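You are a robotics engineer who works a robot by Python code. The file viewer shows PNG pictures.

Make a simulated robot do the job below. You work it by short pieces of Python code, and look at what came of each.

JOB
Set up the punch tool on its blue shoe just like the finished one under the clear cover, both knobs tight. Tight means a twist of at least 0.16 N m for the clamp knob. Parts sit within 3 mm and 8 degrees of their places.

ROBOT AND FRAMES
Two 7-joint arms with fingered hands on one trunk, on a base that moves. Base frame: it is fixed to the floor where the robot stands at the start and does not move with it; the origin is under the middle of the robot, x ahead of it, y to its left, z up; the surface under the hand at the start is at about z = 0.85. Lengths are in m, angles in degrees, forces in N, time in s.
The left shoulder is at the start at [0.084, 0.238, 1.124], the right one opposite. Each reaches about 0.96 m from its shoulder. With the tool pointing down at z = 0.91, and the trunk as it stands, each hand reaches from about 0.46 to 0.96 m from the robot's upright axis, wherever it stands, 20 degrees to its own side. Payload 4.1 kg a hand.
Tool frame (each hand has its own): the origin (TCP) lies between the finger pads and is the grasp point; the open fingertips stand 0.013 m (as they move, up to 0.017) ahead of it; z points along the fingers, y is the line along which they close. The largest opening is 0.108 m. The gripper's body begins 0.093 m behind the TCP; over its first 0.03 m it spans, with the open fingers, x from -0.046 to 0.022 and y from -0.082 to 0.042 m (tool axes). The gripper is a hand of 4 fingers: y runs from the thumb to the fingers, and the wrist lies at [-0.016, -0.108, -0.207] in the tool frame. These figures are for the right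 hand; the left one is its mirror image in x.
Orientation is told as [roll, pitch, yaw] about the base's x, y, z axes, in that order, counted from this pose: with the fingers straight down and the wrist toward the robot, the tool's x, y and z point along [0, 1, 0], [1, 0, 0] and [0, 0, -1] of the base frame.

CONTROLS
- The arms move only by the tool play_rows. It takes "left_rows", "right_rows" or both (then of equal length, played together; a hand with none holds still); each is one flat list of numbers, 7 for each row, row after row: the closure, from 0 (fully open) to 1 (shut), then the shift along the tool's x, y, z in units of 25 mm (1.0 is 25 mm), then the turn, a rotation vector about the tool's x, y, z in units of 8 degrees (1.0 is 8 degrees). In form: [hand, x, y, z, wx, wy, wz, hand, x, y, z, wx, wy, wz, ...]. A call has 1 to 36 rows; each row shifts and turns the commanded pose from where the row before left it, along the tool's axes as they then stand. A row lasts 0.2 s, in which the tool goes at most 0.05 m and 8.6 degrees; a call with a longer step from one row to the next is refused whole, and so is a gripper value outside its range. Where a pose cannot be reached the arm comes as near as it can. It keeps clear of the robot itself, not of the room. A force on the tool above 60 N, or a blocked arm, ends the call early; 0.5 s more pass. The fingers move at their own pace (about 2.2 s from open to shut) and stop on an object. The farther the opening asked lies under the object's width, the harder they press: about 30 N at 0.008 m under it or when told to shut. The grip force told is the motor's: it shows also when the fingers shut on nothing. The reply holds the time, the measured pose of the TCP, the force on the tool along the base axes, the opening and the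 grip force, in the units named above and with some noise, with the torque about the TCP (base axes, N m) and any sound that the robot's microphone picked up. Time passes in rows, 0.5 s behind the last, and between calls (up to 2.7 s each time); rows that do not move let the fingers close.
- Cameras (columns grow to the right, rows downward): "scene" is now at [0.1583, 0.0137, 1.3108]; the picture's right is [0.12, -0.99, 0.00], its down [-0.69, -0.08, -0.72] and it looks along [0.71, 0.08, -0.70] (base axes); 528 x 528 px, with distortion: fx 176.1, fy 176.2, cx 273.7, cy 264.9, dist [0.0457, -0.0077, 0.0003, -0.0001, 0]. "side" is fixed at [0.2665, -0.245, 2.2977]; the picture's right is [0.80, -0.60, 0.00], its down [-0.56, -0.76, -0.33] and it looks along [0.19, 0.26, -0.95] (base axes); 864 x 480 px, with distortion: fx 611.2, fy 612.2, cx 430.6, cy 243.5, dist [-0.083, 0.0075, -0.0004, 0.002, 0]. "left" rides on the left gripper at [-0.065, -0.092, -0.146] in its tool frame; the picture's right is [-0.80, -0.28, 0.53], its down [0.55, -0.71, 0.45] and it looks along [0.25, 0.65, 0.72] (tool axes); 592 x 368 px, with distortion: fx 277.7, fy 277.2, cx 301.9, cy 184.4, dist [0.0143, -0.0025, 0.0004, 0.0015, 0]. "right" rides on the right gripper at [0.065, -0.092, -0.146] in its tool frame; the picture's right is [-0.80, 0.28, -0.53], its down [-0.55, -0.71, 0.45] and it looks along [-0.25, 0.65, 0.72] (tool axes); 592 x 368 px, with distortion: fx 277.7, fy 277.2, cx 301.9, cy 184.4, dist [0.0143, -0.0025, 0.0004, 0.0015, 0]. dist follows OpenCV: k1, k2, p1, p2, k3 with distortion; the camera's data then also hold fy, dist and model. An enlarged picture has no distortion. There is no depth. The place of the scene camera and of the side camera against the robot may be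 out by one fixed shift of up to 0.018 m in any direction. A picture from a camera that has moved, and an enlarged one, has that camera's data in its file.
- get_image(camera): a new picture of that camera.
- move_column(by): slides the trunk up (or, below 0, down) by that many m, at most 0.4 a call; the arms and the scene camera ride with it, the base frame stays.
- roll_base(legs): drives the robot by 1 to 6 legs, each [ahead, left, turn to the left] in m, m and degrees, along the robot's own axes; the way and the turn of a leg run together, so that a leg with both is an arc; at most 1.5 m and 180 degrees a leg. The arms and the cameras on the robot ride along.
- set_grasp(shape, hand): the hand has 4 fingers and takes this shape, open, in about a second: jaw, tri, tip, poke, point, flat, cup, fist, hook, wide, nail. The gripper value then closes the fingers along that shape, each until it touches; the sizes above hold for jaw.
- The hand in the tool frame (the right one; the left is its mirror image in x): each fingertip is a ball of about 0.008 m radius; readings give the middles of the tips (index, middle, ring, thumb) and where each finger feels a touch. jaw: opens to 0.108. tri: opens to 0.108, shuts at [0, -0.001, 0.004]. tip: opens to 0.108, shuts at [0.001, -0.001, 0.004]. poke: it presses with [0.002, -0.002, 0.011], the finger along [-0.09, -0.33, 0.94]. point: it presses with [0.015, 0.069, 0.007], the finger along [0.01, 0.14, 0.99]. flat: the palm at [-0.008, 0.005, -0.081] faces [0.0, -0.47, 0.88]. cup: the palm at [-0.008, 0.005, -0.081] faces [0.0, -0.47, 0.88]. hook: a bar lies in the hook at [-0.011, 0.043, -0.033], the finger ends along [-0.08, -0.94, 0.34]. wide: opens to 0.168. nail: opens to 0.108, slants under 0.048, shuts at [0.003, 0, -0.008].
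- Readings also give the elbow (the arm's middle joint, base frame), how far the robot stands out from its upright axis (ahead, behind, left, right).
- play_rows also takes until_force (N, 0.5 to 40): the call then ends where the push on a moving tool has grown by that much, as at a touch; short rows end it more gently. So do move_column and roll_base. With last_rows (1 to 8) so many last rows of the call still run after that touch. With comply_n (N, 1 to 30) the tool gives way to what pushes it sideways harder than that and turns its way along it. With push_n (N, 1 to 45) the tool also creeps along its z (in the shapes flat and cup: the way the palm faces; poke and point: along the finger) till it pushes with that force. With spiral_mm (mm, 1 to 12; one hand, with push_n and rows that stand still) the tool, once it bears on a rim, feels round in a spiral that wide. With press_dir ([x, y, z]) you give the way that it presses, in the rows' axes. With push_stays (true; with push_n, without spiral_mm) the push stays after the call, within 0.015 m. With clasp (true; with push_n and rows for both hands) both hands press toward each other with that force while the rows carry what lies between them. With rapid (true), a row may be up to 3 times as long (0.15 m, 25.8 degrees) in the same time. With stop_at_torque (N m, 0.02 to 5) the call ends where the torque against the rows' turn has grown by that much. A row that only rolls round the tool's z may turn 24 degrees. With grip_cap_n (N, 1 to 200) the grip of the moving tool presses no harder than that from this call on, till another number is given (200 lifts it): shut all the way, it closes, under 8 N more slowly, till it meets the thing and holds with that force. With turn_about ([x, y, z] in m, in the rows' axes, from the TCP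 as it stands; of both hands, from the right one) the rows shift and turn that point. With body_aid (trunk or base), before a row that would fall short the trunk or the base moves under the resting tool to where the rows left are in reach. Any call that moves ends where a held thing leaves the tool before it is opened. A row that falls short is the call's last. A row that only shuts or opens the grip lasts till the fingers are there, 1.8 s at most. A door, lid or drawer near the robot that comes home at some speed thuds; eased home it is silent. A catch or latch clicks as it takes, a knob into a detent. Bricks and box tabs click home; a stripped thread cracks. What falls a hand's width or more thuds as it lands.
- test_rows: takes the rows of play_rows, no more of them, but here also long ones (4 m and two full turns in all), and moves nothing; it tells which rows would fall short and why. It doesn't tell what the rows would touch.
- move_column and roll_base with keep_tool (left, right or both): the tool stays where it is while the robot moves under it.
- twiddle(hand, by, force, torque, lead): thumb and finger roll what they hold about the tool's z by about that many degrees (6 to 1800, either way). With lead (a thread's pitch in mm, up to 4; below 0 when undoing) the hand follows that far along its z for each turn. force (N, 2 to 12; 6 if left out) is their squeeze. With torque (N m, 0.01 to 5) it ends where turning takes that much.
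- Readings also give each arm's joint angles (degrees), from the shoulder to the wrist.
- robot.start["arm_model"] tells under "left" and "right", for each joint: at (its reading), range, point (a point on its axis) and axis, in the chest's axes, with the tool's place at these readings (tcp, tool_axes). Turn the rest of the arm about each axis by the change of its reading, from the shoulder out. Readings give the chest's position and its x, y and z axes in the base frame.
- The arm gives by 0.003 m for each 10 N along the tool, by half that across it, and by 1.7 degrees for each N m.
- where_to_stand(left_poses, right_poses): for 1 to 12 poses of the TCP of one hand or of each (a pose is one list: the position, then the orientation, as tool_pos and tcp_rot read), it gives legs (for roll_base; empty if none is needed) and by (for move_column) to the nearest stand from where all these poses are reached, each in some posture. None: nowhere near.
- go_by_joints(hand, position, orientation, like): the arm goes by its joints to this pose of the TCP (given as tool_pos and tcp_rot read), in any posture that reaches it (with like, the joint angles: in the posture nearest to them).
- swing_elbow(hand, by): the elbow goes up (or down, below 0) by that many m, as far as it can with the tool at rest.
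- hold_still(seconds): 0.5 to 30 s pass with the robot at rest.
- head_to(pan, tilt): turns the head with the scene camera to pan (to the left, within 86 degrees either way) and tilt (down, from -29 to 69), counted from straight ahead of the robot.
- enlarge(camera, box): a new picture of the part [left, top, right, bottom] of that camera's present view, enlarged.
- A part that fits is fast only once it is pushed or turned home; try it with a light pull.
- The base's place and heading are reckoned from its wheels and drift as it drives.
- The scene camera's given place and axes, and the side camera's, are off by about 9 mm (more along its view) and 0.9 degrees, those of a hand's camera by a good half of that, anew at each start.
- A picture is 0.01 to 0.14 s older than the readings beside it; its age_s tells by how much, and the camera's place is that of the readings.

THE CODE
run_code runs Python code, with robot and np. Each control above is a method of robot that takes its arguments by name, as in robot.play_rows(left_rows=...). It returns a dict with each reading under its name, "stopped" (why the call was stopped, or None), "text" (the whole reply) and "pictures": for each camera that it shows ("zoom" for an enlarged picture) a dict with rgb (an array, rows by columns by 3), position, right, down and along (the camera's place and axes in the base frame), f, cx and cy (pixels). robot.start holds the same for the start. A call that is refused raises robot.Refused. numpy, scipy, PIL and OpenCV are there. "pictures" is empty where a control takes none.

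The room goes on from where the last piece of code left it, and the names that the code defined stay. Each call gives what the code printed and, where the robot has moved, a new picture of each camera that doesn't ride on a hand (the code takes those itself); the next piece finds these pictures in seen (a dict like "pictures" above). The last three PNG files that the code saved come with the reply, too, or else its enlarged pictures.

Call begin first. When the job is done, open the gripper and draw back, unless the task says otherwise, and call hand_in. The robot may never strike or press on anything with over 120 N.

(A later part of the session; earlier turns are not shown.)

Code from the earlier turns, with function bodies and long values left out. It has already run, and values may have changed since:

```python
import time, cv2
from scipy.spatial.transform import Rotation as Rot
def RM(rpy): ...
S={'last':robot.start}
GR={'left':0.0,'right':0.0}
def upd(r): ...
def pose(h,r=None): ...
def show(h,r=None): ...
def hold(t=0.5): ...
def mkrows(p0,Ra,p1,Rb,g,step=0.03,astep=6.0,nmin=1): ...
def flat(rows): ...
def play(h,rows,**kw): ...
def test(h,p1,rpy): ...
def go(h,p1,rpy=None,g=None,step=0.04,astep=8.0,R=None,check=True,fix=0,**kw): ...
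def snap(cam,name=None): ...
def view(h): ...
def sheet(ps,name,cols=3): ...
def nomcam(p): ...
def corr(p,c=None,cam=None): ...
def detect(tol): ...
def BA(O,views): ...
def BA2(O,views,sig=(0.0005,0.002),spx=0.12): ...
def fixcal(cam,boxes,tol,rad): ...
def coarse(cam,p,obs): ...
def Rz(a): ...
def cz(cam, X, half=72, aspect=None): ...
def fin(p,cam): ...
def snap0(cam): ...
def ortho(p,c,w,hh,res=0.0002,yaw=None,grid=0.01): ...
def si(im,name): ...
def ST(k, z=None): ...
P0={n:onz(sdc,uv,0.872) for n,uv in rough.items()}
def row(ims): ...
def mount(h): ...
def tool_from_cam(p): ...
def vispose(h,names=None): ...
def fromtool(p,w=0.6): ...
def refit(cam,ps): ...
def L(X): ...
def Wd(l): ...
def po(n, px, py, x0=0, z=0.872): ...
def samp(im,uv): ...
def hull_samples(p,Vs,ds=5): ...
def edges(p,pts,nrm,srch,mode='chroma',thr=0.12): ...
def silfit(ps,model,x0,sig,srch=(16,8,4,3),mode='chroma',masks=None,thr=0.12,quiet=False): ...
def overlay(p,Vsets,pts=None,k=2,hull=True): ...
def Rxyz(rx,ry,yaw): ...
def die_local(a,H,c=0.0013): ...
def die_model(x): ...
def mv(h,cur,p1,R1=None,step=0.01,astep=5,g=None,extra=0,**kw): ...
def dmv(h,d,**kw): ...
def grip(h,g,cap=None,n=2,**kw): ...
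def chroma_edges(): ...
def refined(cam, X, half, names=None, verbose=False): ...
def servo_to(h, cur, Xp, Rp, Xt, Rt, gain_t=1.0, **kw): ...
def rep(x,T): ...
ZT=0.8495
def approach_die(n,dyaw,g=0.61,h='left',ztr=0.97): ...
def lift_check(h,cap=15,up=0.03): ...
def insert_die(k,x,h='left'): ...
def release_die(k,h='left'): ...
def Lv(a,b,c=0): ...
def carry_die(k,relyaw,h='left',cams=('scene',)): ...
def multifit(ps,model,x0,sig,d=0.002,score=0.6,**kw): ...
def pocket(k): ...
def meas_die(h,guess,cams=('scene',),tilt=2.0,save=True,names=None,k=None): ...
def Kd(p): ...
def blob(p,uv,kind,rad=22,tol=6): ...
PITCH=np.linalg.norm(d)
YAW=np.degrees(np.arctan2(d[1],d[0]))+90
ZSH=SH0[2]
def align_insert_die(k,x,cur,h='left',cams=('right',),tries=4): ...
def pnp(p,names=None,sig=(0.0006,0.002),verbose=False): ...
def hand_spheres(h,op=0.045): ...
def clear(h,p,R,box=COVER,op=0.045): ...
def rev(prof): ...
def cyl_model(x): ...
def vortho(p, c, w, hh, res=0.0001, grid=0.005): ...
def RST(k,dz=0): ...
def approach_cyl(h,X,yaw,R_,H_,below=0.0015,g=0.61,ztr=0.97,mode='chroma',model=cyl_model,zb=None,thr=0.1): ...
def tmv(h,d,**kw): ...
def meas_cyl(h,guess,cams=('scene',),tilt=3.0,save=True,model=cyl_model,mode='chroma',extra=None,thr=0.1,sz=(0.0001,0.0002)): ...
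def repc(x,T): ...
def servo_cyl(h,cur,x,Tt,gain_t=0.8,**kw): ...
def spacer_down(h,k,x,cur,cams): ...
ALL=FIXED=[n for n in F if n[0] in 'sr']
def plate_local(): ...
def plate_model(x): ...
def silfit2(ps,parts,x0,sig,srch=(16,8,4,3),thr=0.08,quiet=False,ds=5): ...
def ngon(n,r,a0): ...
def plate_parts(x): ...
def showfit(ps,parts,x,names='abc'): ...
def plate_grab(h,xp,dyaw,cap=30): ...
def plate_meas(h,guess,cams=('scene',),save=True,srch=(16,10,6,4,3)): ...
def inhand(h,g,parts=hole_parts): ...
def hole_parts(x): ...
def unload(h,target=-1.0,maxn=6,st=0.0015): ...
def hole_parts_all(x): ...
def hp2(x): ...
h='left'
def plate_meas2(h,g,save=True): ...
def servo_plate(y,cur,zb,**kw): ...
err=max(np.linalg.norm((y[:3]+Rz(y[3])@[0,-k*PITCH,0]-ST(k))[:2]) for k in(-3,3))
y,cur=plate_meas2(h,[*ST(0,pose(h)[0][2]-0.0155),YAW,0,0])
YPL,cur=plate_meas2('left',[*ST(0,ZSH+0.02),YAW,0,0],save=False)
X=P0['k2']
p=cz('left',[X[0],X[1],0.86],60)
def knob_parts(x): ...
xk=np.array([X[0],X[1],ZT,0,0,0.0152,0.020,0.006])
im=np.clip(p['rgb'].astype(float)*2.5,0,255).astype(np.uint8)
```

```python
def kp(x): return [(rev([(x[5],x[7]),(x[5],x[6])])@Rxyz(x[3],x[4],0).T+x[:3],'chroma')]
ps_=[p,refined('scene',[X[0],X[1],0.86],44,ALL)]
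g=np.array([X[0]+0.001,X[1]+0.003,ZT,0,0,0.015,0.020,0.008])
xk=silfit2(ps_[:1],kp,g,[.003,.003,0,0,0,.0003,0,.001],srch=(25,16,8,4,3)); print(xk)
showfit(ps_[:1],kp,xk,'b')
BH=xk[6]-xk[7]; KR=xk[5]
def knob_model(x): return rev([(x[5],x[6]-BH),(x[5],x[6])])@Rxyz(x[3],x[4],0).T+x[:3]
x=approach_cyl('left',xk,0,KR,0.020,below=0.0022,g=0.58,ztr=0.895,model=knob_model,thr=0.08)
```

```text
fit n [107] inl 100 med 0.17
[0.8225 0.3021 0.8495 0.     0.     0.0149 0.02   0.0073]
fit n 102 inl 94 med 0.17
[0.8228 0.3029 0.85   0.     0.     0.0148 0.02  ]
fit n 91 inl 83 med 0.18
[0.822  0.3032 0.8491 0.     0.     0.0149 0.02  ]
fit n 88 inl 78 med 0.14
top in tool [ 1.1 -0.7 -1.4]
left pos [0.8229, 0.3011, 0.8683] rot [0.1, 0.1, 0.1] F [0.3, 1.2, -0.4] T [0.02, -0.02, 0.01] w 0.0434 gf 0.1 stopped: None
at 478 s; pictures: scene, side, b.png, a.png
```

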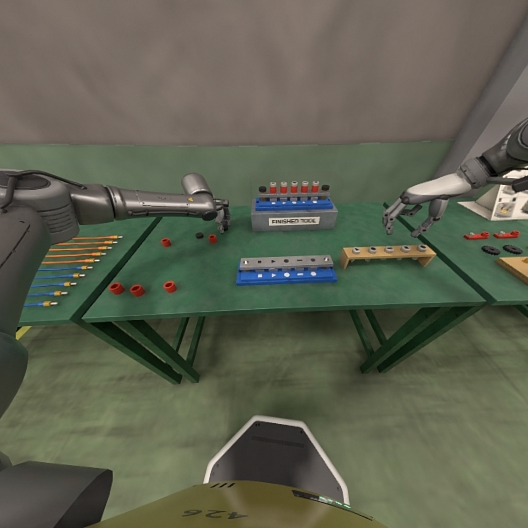

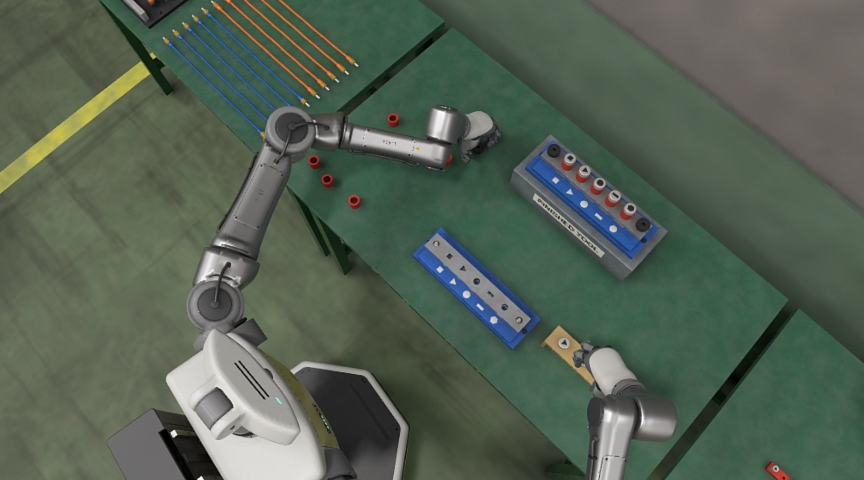

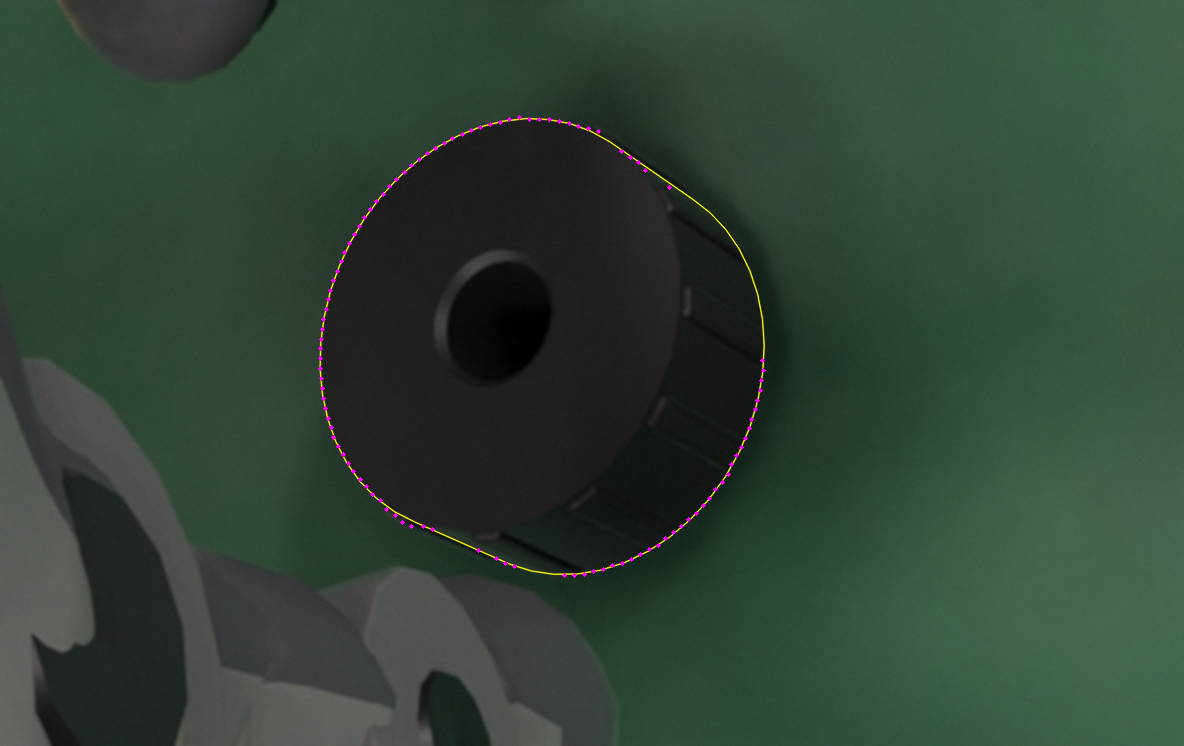

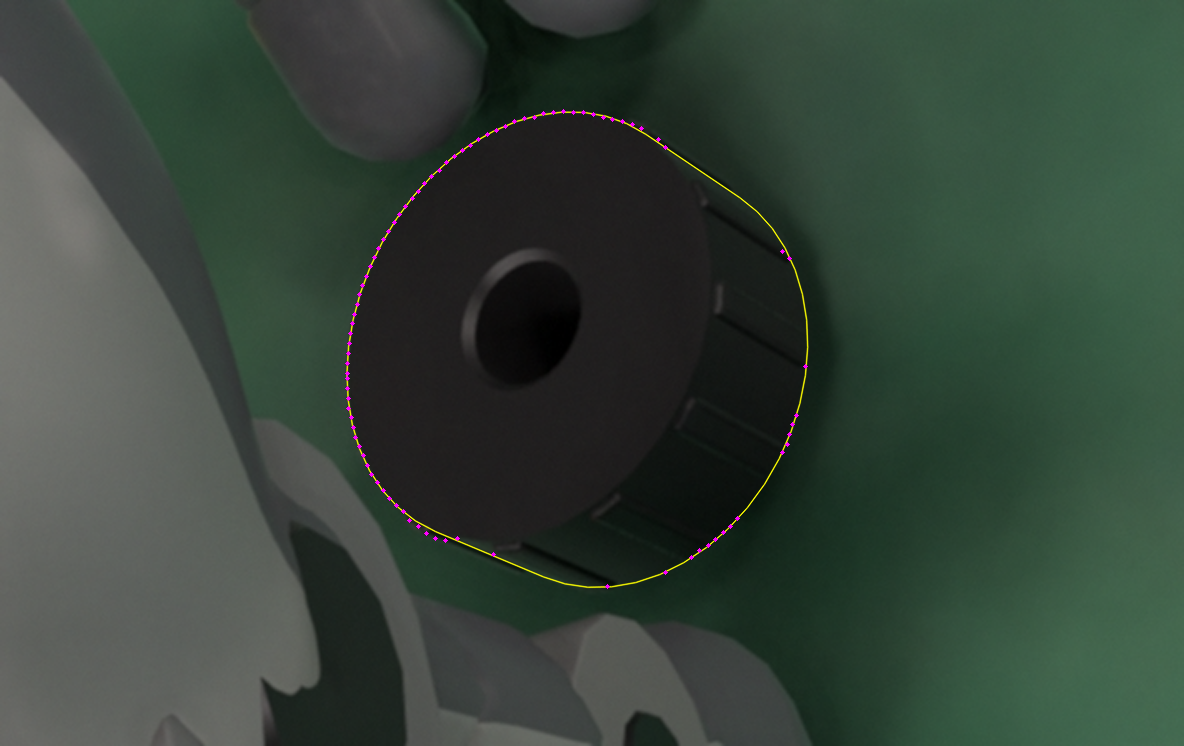

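```python
tmv('left',[0.0008,0,0.0007]); lift_check('left',cap=12)
c=pose('left'); pk_=cz('left',c[0]-[0,0,0.004],64)
xk=silfit([pk_],knob_model,[c[0][0],c[0][1],c[0][2]-0.018,0,0,KR,0.02],[.002,.002,.001,1,1,0,0],thr=0.08); cur=tool_from_cam(pk_); print('base in tool',cur[1].T@(xk[:3]-cur[0])*1000,xk[3:5])
go('left',[0.78,0.29,0.99],[0,0,0])
T=ST(3); go('left',[T[0],T[1],0.99],[0,0,YAW]); go('left',[T[0],T[1],ZSH+0.048+0.018],[0,0,YAW],step=0.012); hold()
c=pose('left'); Xk=c[0]-[0,0,0.008]
pa=refined('left',Xk,68,ALL); pb=refined('right',Xk,50,ALL)
si(overlay(pa,[]),'a.png'); si(overlay(pb,[]),'b.png')
```

```text
[[-0.0075, 0.014, 0.0035], [0.0067, 0.0133, 0.004], None, [0.0, -0.0136, 0.0032]]
left pos [0.822, 0.3028, 0.8678] rot [0.1, 0.1, 0.1] F [0.1, -0.7, 0.9] T [0.01, 0.01, -0.02] w 0.023 gf 8.1 stopped: None
mean F [0.29, -0.08, -0.41] w 0.0219
fit n 38 inl 36 med 0.21
base in tool [-0.7767  0.6331 17.6185] [-0.059   1.4963]
at 488 s; pictures: scene, side, a.png, b.png
```

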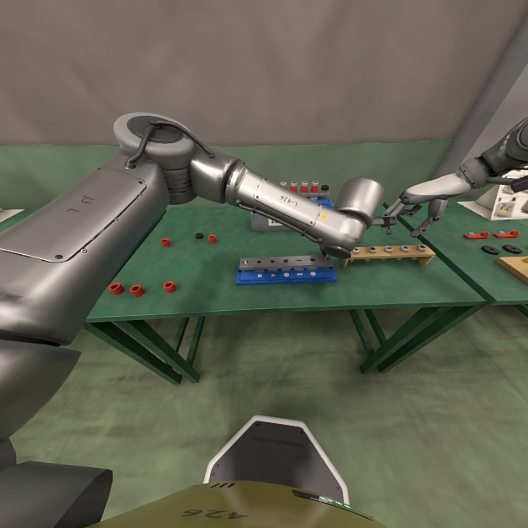

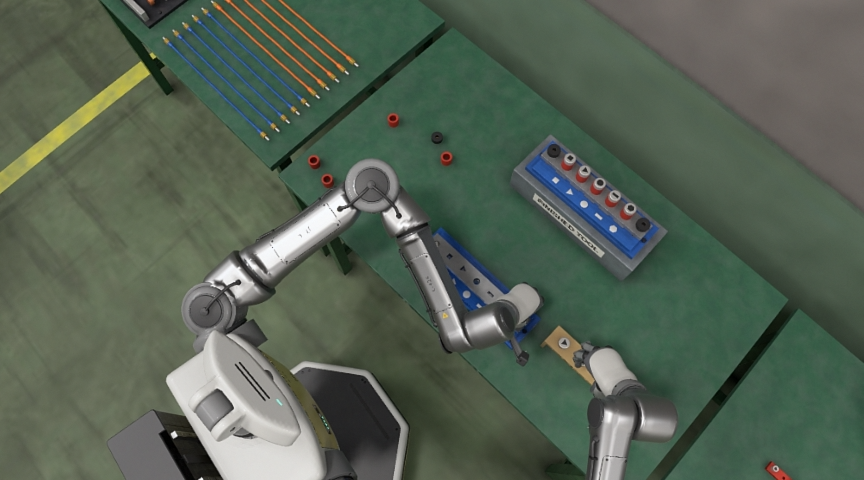

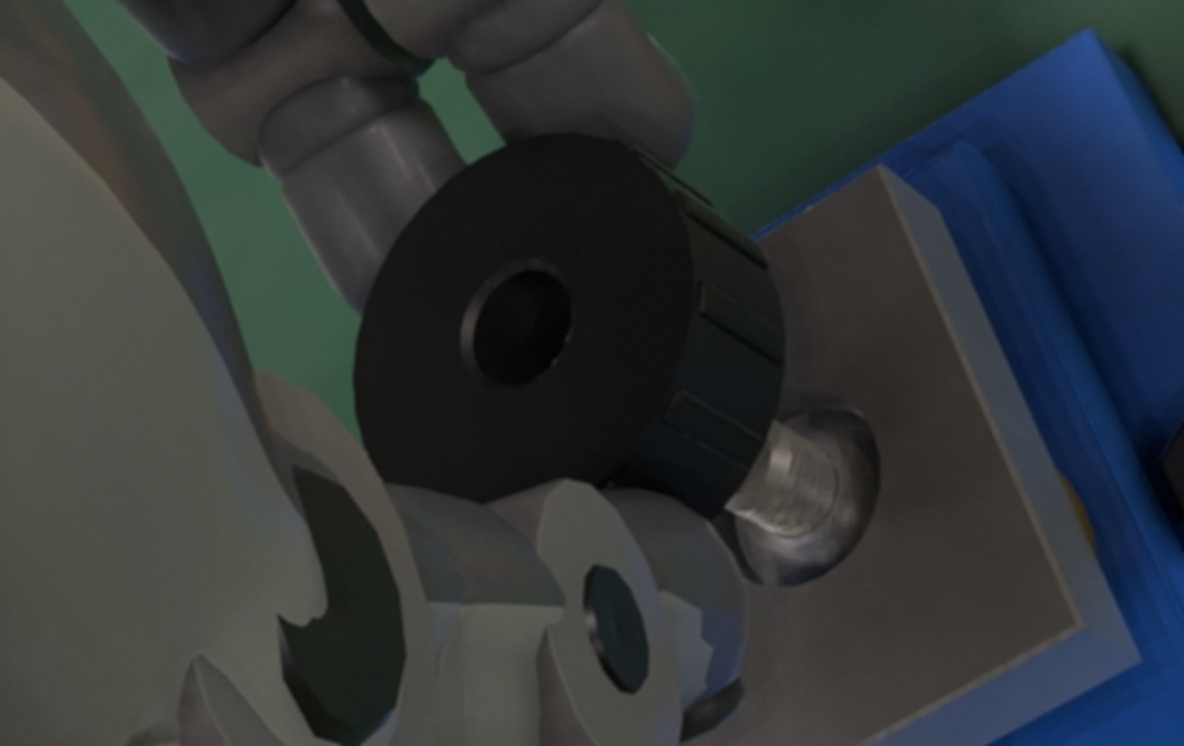

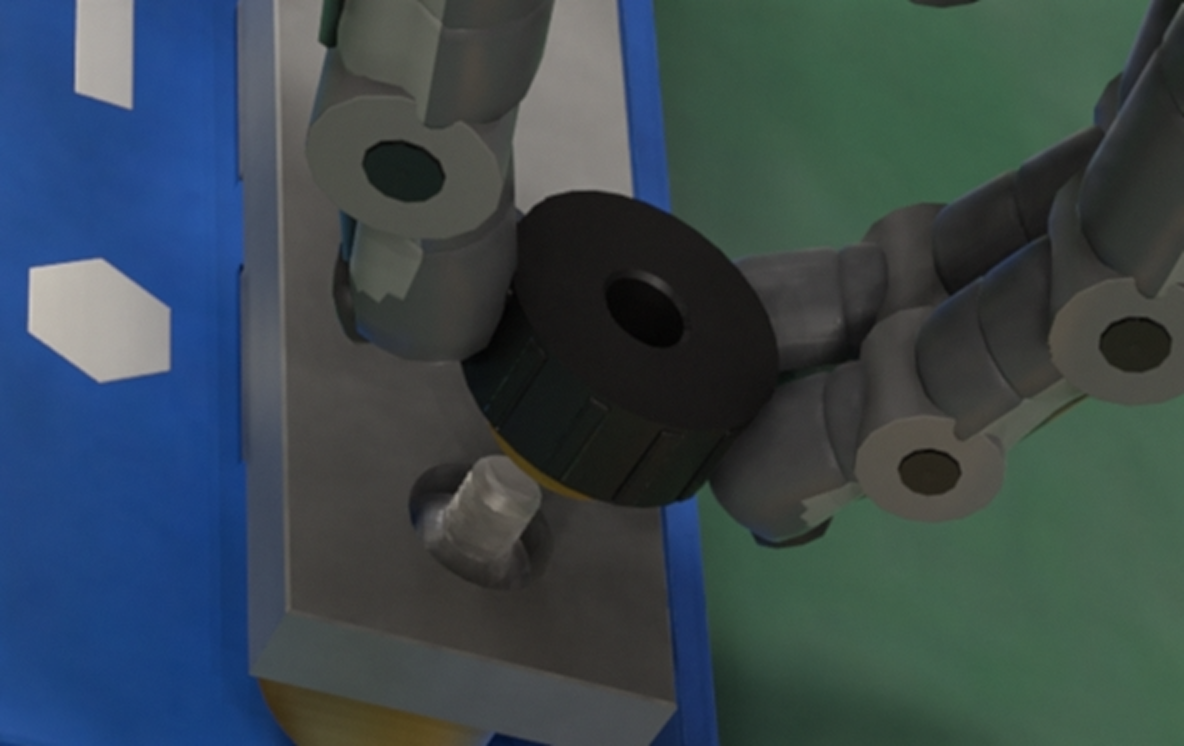

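```python
def stud(k): return rev([(0.004,0.032),(0.004,0.039),(0.003,0.040)])+ST(k)
def meas_knob(h,k,zb,cams=('right',),save=True,xy=None):
    g=[*(ST(k)[:2] if xy is None else xy),zb,0,0,KR,0.02]
    x,cur=meas_cyl(h,g,cams,tilt=2.5,save=save,model=knob_model,mode='dark',thr=0.08,extra=[stud(k)],sz=(0.0001,0)); repc(x,ST(k)); print(S['pnp_'+h]); return x,cur
x,cur=meas_knob('left',3,pose('left')[0][2]-0.018,xy=pose('left')[0][:2],save=False)
servo_cyl('left',cur,x,ST(3,ZSH+0.043),step=0.003,gain_t=0.7,extra=1)
x,cur=meas_knob('left',3,ZSH+0.043)
```

```text
fit n 171 inl 142 med 0.31
size [14.8408 20.    ] [102, 69]
err mm [ 2.77  1.46 47.92] tilt [0.02 1.4 ]
['s_sl', 's_hx', 'r_sl']
fit n 175 inl 141 med 0.33
size [14.8576 20.    ] [102, 73]
err mm [ 0.42  1.03 43.56] tilt [-0.11  0.75]
['s_sl', 's_hx', 'r_sl']
at 489 s; pictures: scene, side, a.png, b.png
```

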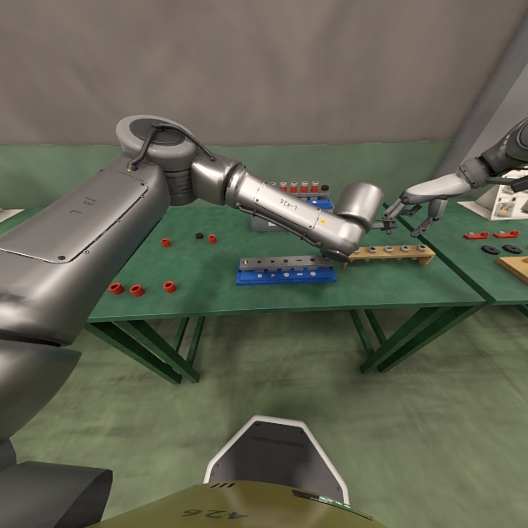

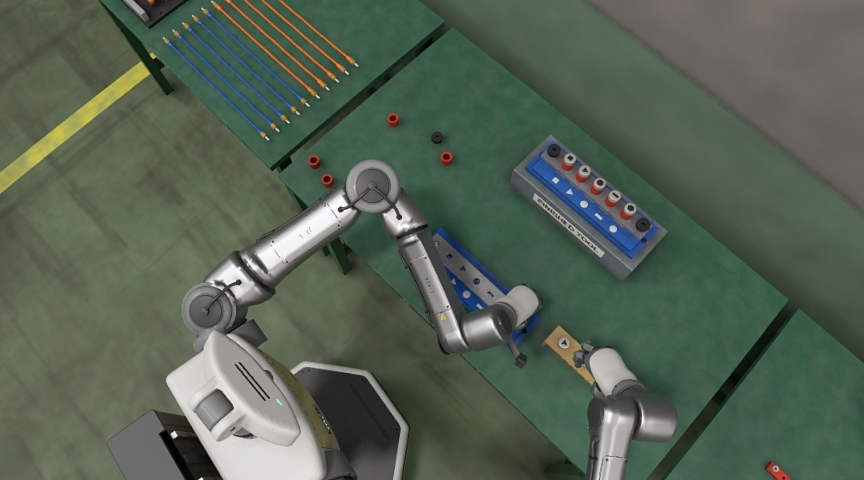

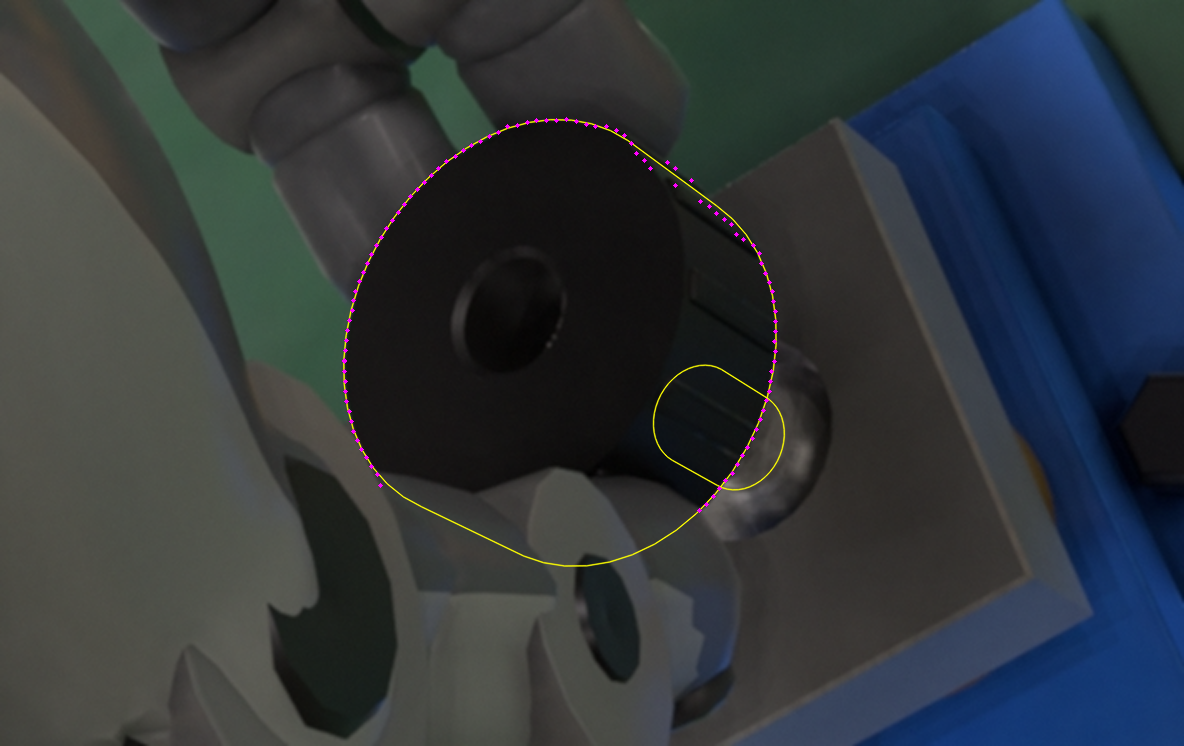

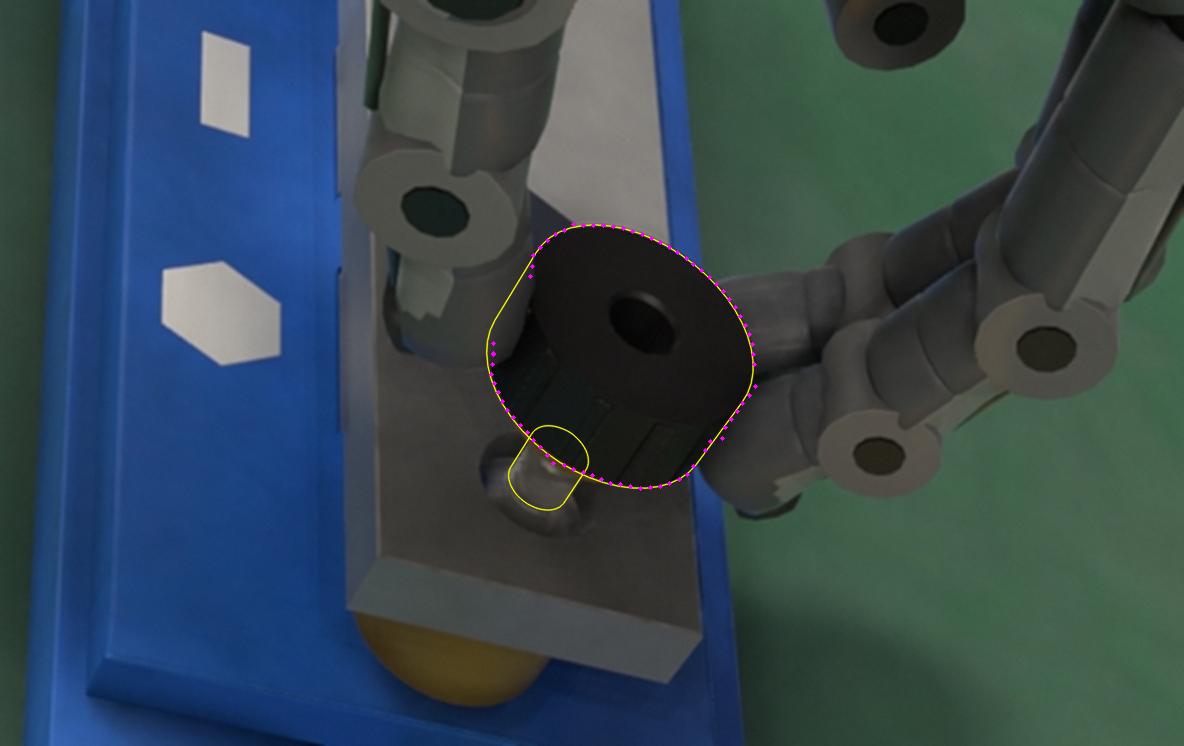

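```python
for it in range(3):
    if np.linalg.norm((x[:3]-ST(3))[:2])<0.0005: break
    servo_cyl('left',cur,x,ST(3,ZSH+0.042),step=0.002,gain_t=0.4,extra=1)
    x,cur=meas_knob('left',3,ZSH+0.042,save=False)
z0=cur[0][2]; zb0=x[2]
r=dmv('left',[0,0,-0.009],step=0.0007,until_force=3); show('left'); print(r['text'].split('\n')[0:2])
x,cur=meas_knob('left',3,zb0+pose('left')[0][2]-z0)
```

```text
fit n 175 inl 142 med 0.31
size [14.8372 20.    ] [101, 74]
err mm [ 0.52  0.15 41.28] tilt [ 0.64 -0.59]
['s_sl', 's_hx', 'r_sl']
fit n 171 inl 139 med 0.22
size [14.8971 20.    ] [97, 74]
err mm [-1.   -0.53 42.33] tilt [-0.59  0.53]
['s_sl', 's_hx', 'r_sl']
fit n 175 inl 140 med 0.26
size [14.8714 20.    ] [102, 73]
err mm [-0.14  0.72 41.8 ] tilt [ 0.2  -0.06]
['s_sl', 's_hx', 'r_sl']
left pos [0.6051, -0.1167, 0.9294] rot [-0.6, -1.1, 8.6] F [-0.4, 0.1, 0.9] T [0.05, 0.04, 0.05] w 0.0215 gf 12.2 stopped: stopped in row 11 (left hand): the force on the tool changed by as much as was asked; the commanded pose now lies on the row's line, as far along as the tool got
['clock: 494.9', 'left_tool_pos: [0.6051, -0.1167, 0.9294]']
fit n 156 inl 116 med 0.33
size [14.9569 20.    ] [88, 68]
err mm [ 0.41 -0.04 37.2 ] tilt [-0.06 -0.25]
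['s_sl', 's_hx']
at 495 s; pictures: scene, side, a.png, b.png
```

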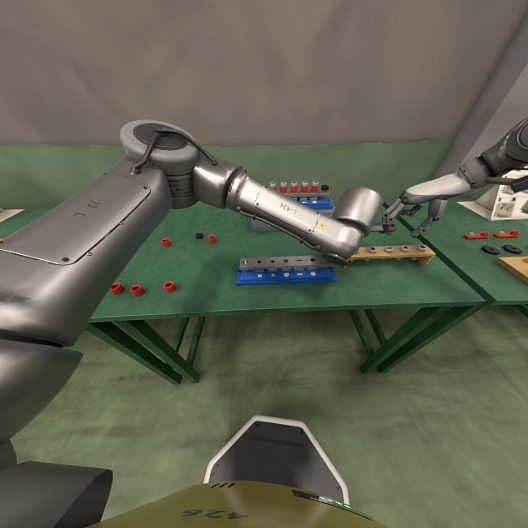

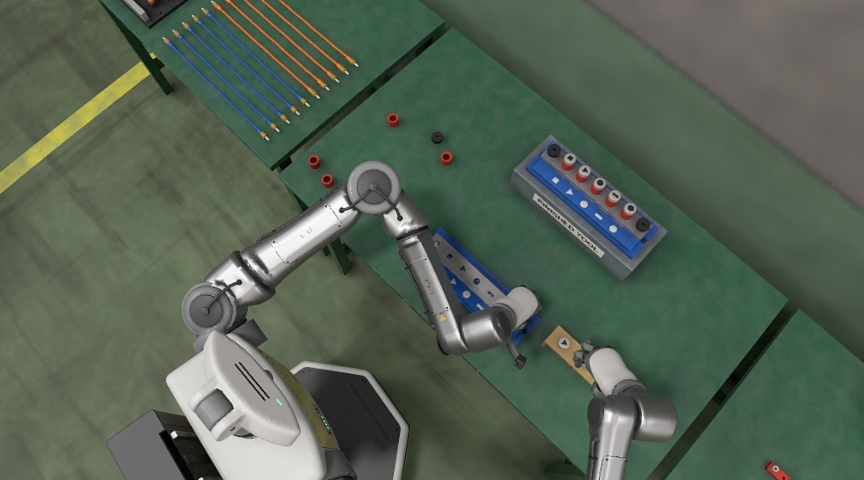

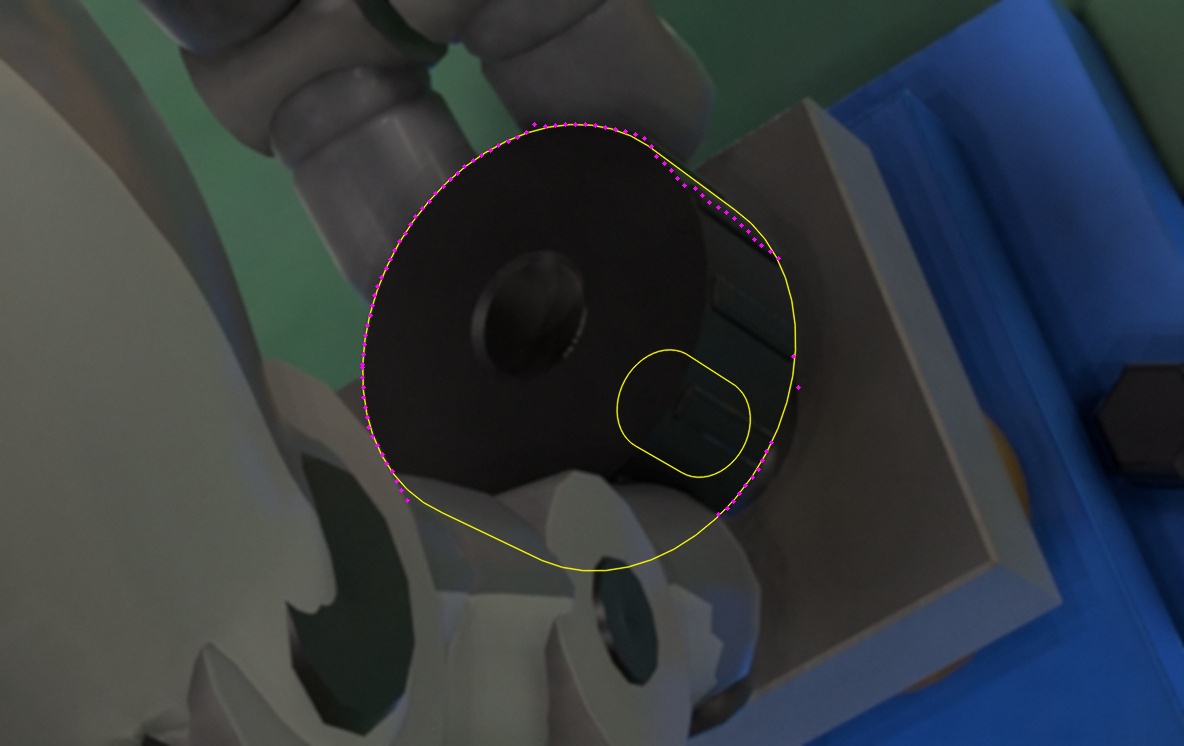

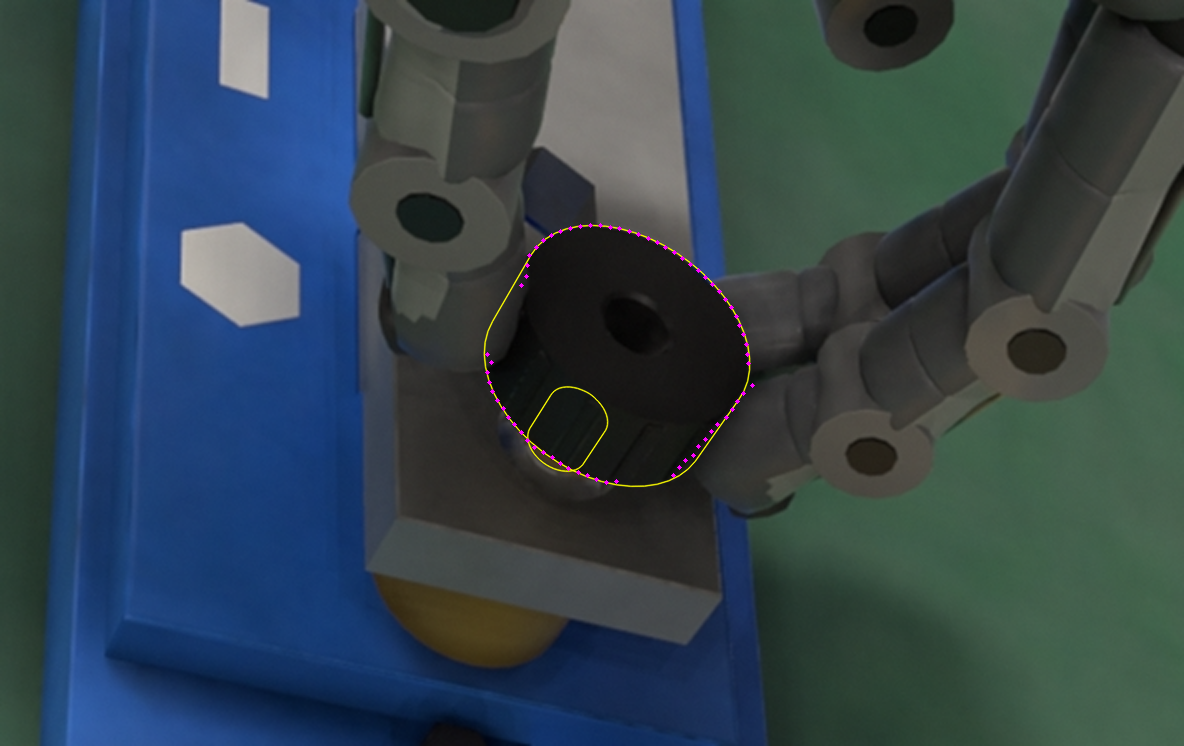

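```python
def turn_rows(h,cur,centre,deg,lead=0.00125,astep=5):
    # turn about the vertical through centre; deg>0 is clockwise seen from above
    n=int(np.ceil(abs(deg)/astep)); rows=[]; p,Rc=cur[0].copy(),cur[1].copy(); dR=Rz(-deg/n)
    for i in range(n):
        p2=centre+dR@(p-centre); p2[2]=p[2]-lead*deg/n/360; R2=dR@Rc
        rows.append([GR[h],*(Rc.T@(p2-p)/0.025),*(Rot.from_matrix(Rc.T@R2).as_rotvec(degrees=True)/8)]); p,Rc=p2,R2
    return rows
rows=turn_rows('left',cur,ST(3),110)
t=robot.test_rows(left_rows=flat(rows))['text']; print(t.split('\n')[0])
if not t.startswith('every'):
    rows=turn_rows('left',cur,ST(3),80); t=robot.test_rows(left_rows=flat(rows))['text']; print(t.split('\n')[0])
assert t.startswith('every')
r=play('left',rows,push_n=3,stop_at_torque=0.15); print(r['text'])
x,cur=meas_knob('left',3,x[2]-0.0004,cams=('right','scene'))
```

```text
every row is in reach
clock: 499.8
left_tool_pos: [0.6078, -0.1157, 0.9289]
left_tcp_rot: [-0.9, -1.2, -101.1]
left_contact_force: [-0.4, -2.3, 3.8]
left_ft_torque: [-0.02, 0.01, 0.03]
left_gripper_width: 0.0216
left_gripper_force: 11.7
left_shape: tri
left_fingertips: [[-0.0103, 0.0195, 0.0033], [0.0092, 0.0174, 0.0044], [0.0273, -0.0045, -0.0712], [0.0007, -0.0196, 0.0028]]
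left_touch: [[-0.008, 0.0142, 0.0034], [0.0056, 0.0134, 0.0036], -, [0.0001, -0.0144, 0.003]]
left_joint angles: [90.1, 30.6, -74.7, 88.2, 114.0, -55.3, -32.3]
left_elbow: [0.4699, 0.2878, 1.1649]
right_tool_pos: [0.6186, -0.3011, 1.0203]
right_tcp_rot: [0.0, 0.3, 70.1]
right_contact_force: [-0.3, 0.1, 0.5]
right_ft_torque: [0.0, 0.02, -0.01]
right_gripper_width: 0.0432
right_gripper_force: 0.1
right_shape: tri
right_fingertips: [[0.0096, 0.0281, 0.0042], [-0.008, 0.0283, 0.0035], [-0.0268, -0.0077, -0.0599], [-0.0016, -0.0303, 0.0032]]
right_joint angles: [64.3, 76.0, -42.3, 104.5, 112.6, -72.9, -26.7]
right_elbow: [0.2939, -0.5624, 1.1536]
left joints allow a turn about the tool's z of: [80.0, -200.0]
trunk travel left (down, up): [-0.623, 0.317]
robot x, y, heading: [-0.0027, 0.0012, -0.1]
stands out: [0.701, 0.289, 0.349, 0.637]
chest position: [0.0048, -0.0008, 1.1173]
chest axes: [[1.0, 0.0001, -0.0042], [-0.0001, 1.0, 0.0015], [0.0042, -0.0015, 1.0]]
head pan, tilt: [6.8, 44.1]
fit n 151 inl 97 med 0.41
size [14.9338 20.    ] [94, 22, 35]
err mm [ 0.26  0.47 36.77] tilt [ 1.51 -0.63]
['s_sl', 's_hx']
at 500 s; pictures: scene, side, a.png, b.png, c.png
```

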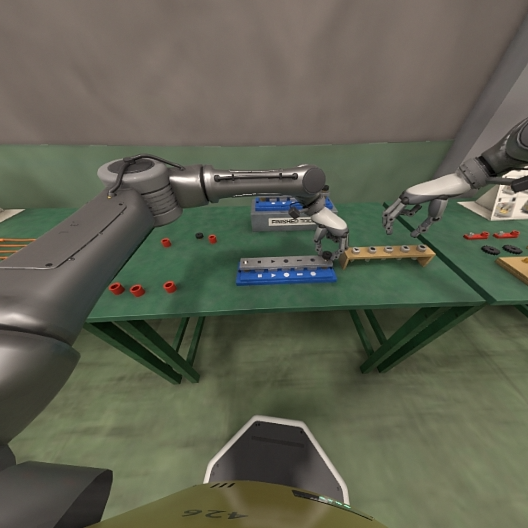

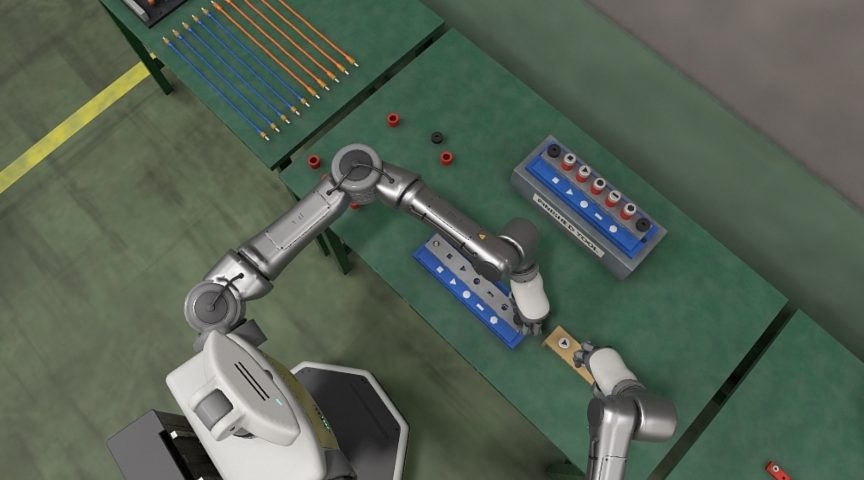

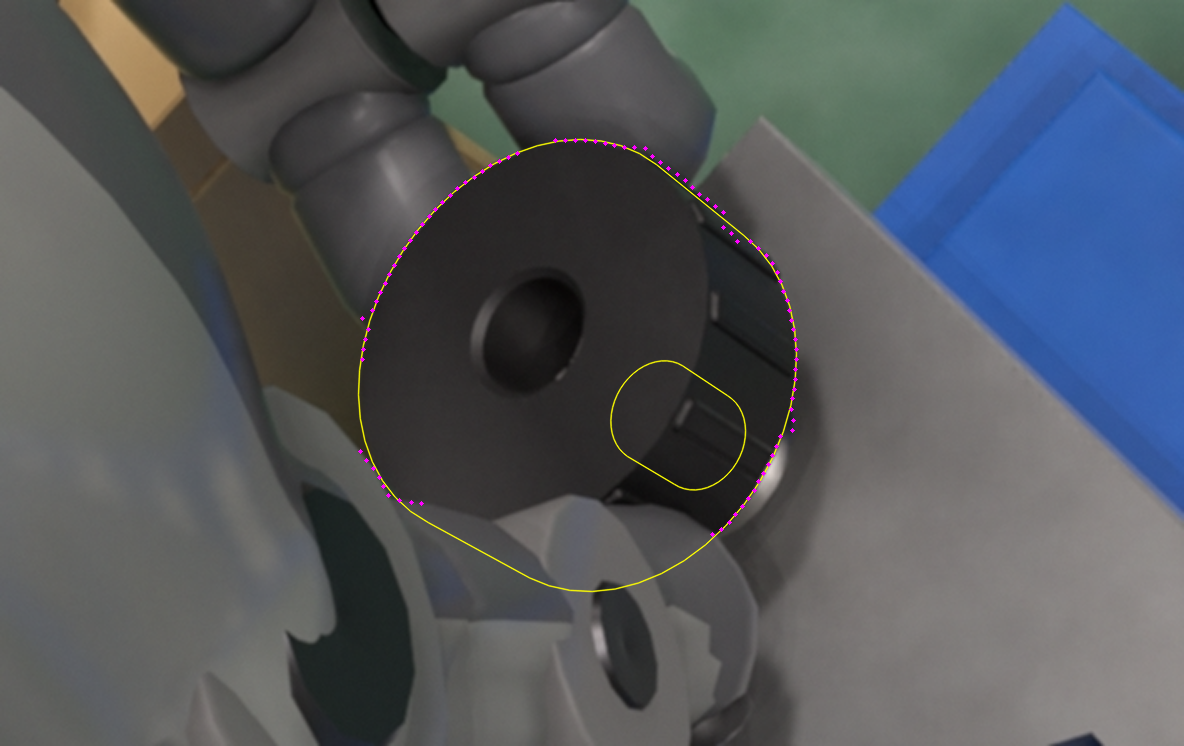

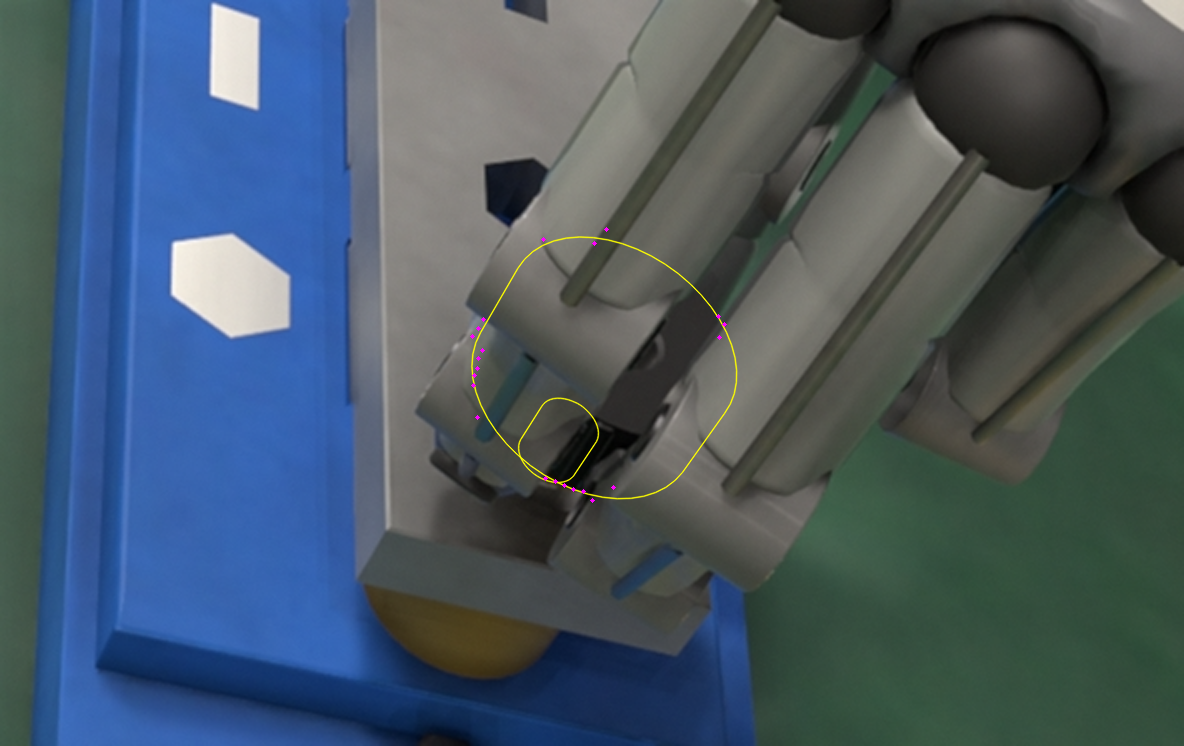

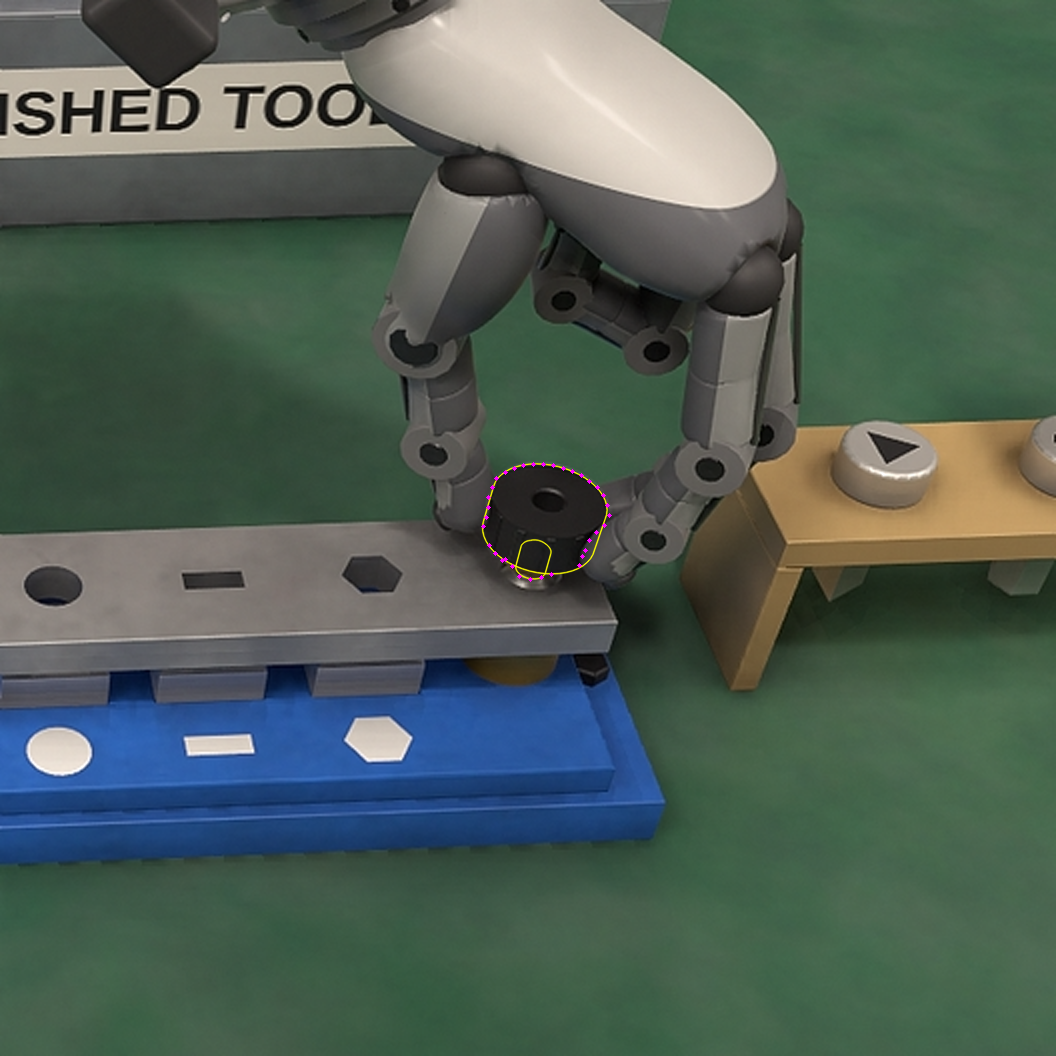

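```python
print(hold(0.6)['left_mean force'])
for i in range(3):
    dmv('left',[0,0,0.0009],step=0.001); r=hold(0.6); print(r['left_mean force'],r['left_tool_pos'])
    if r['left_mean force'][2]<-2: break
eng=r['left_mean force'][2]<-1.5
if eng:
    dmv('left',[0,0,-0.0007],step=0.001)
    grip('left',0.58,n=3); dmv('left',[0,0,0.06],step=0.015)
    go('left',ST(3,0.99),[0,0,-40]); upd(robot.set_grasp(shape='tip',hand='left')); GR['left']=0; grip('left',0.6,n=3); print(S['last']['left_fingertips'])
    hold(); x,cur=meas_knob('left',3,ZSH+0.0368,cams=('right','scene'))
```

```text
[0.61, -0.66, 4.41]
[-1.51, -2.45, 2.63] [0.608, -0.1153, 0.9291]
[-0.14, -3.02, 0.92] [0.6079, -0.1154, 0.9294]
[-0.94, -1.31, -1.84] [0.609, -0.1149, 0.9304]
[[-0.0006, 0.0289, 0.0035], [0.0092, -0.0038, -0.0507], [0.0275, -0.0085, -0.0593], [0.0022, -0.0296, 0.0036]]
fit n 223 inl 184 med 0.33
size [14.9435 20.    ] [110, 75, 38]
err mm [ 0.1  -0.09 36.79] tilt [-0.41  0.1 ]
['s_hx']
at 515 s; pictures: scene, side, a.png, b.png, c.png
```

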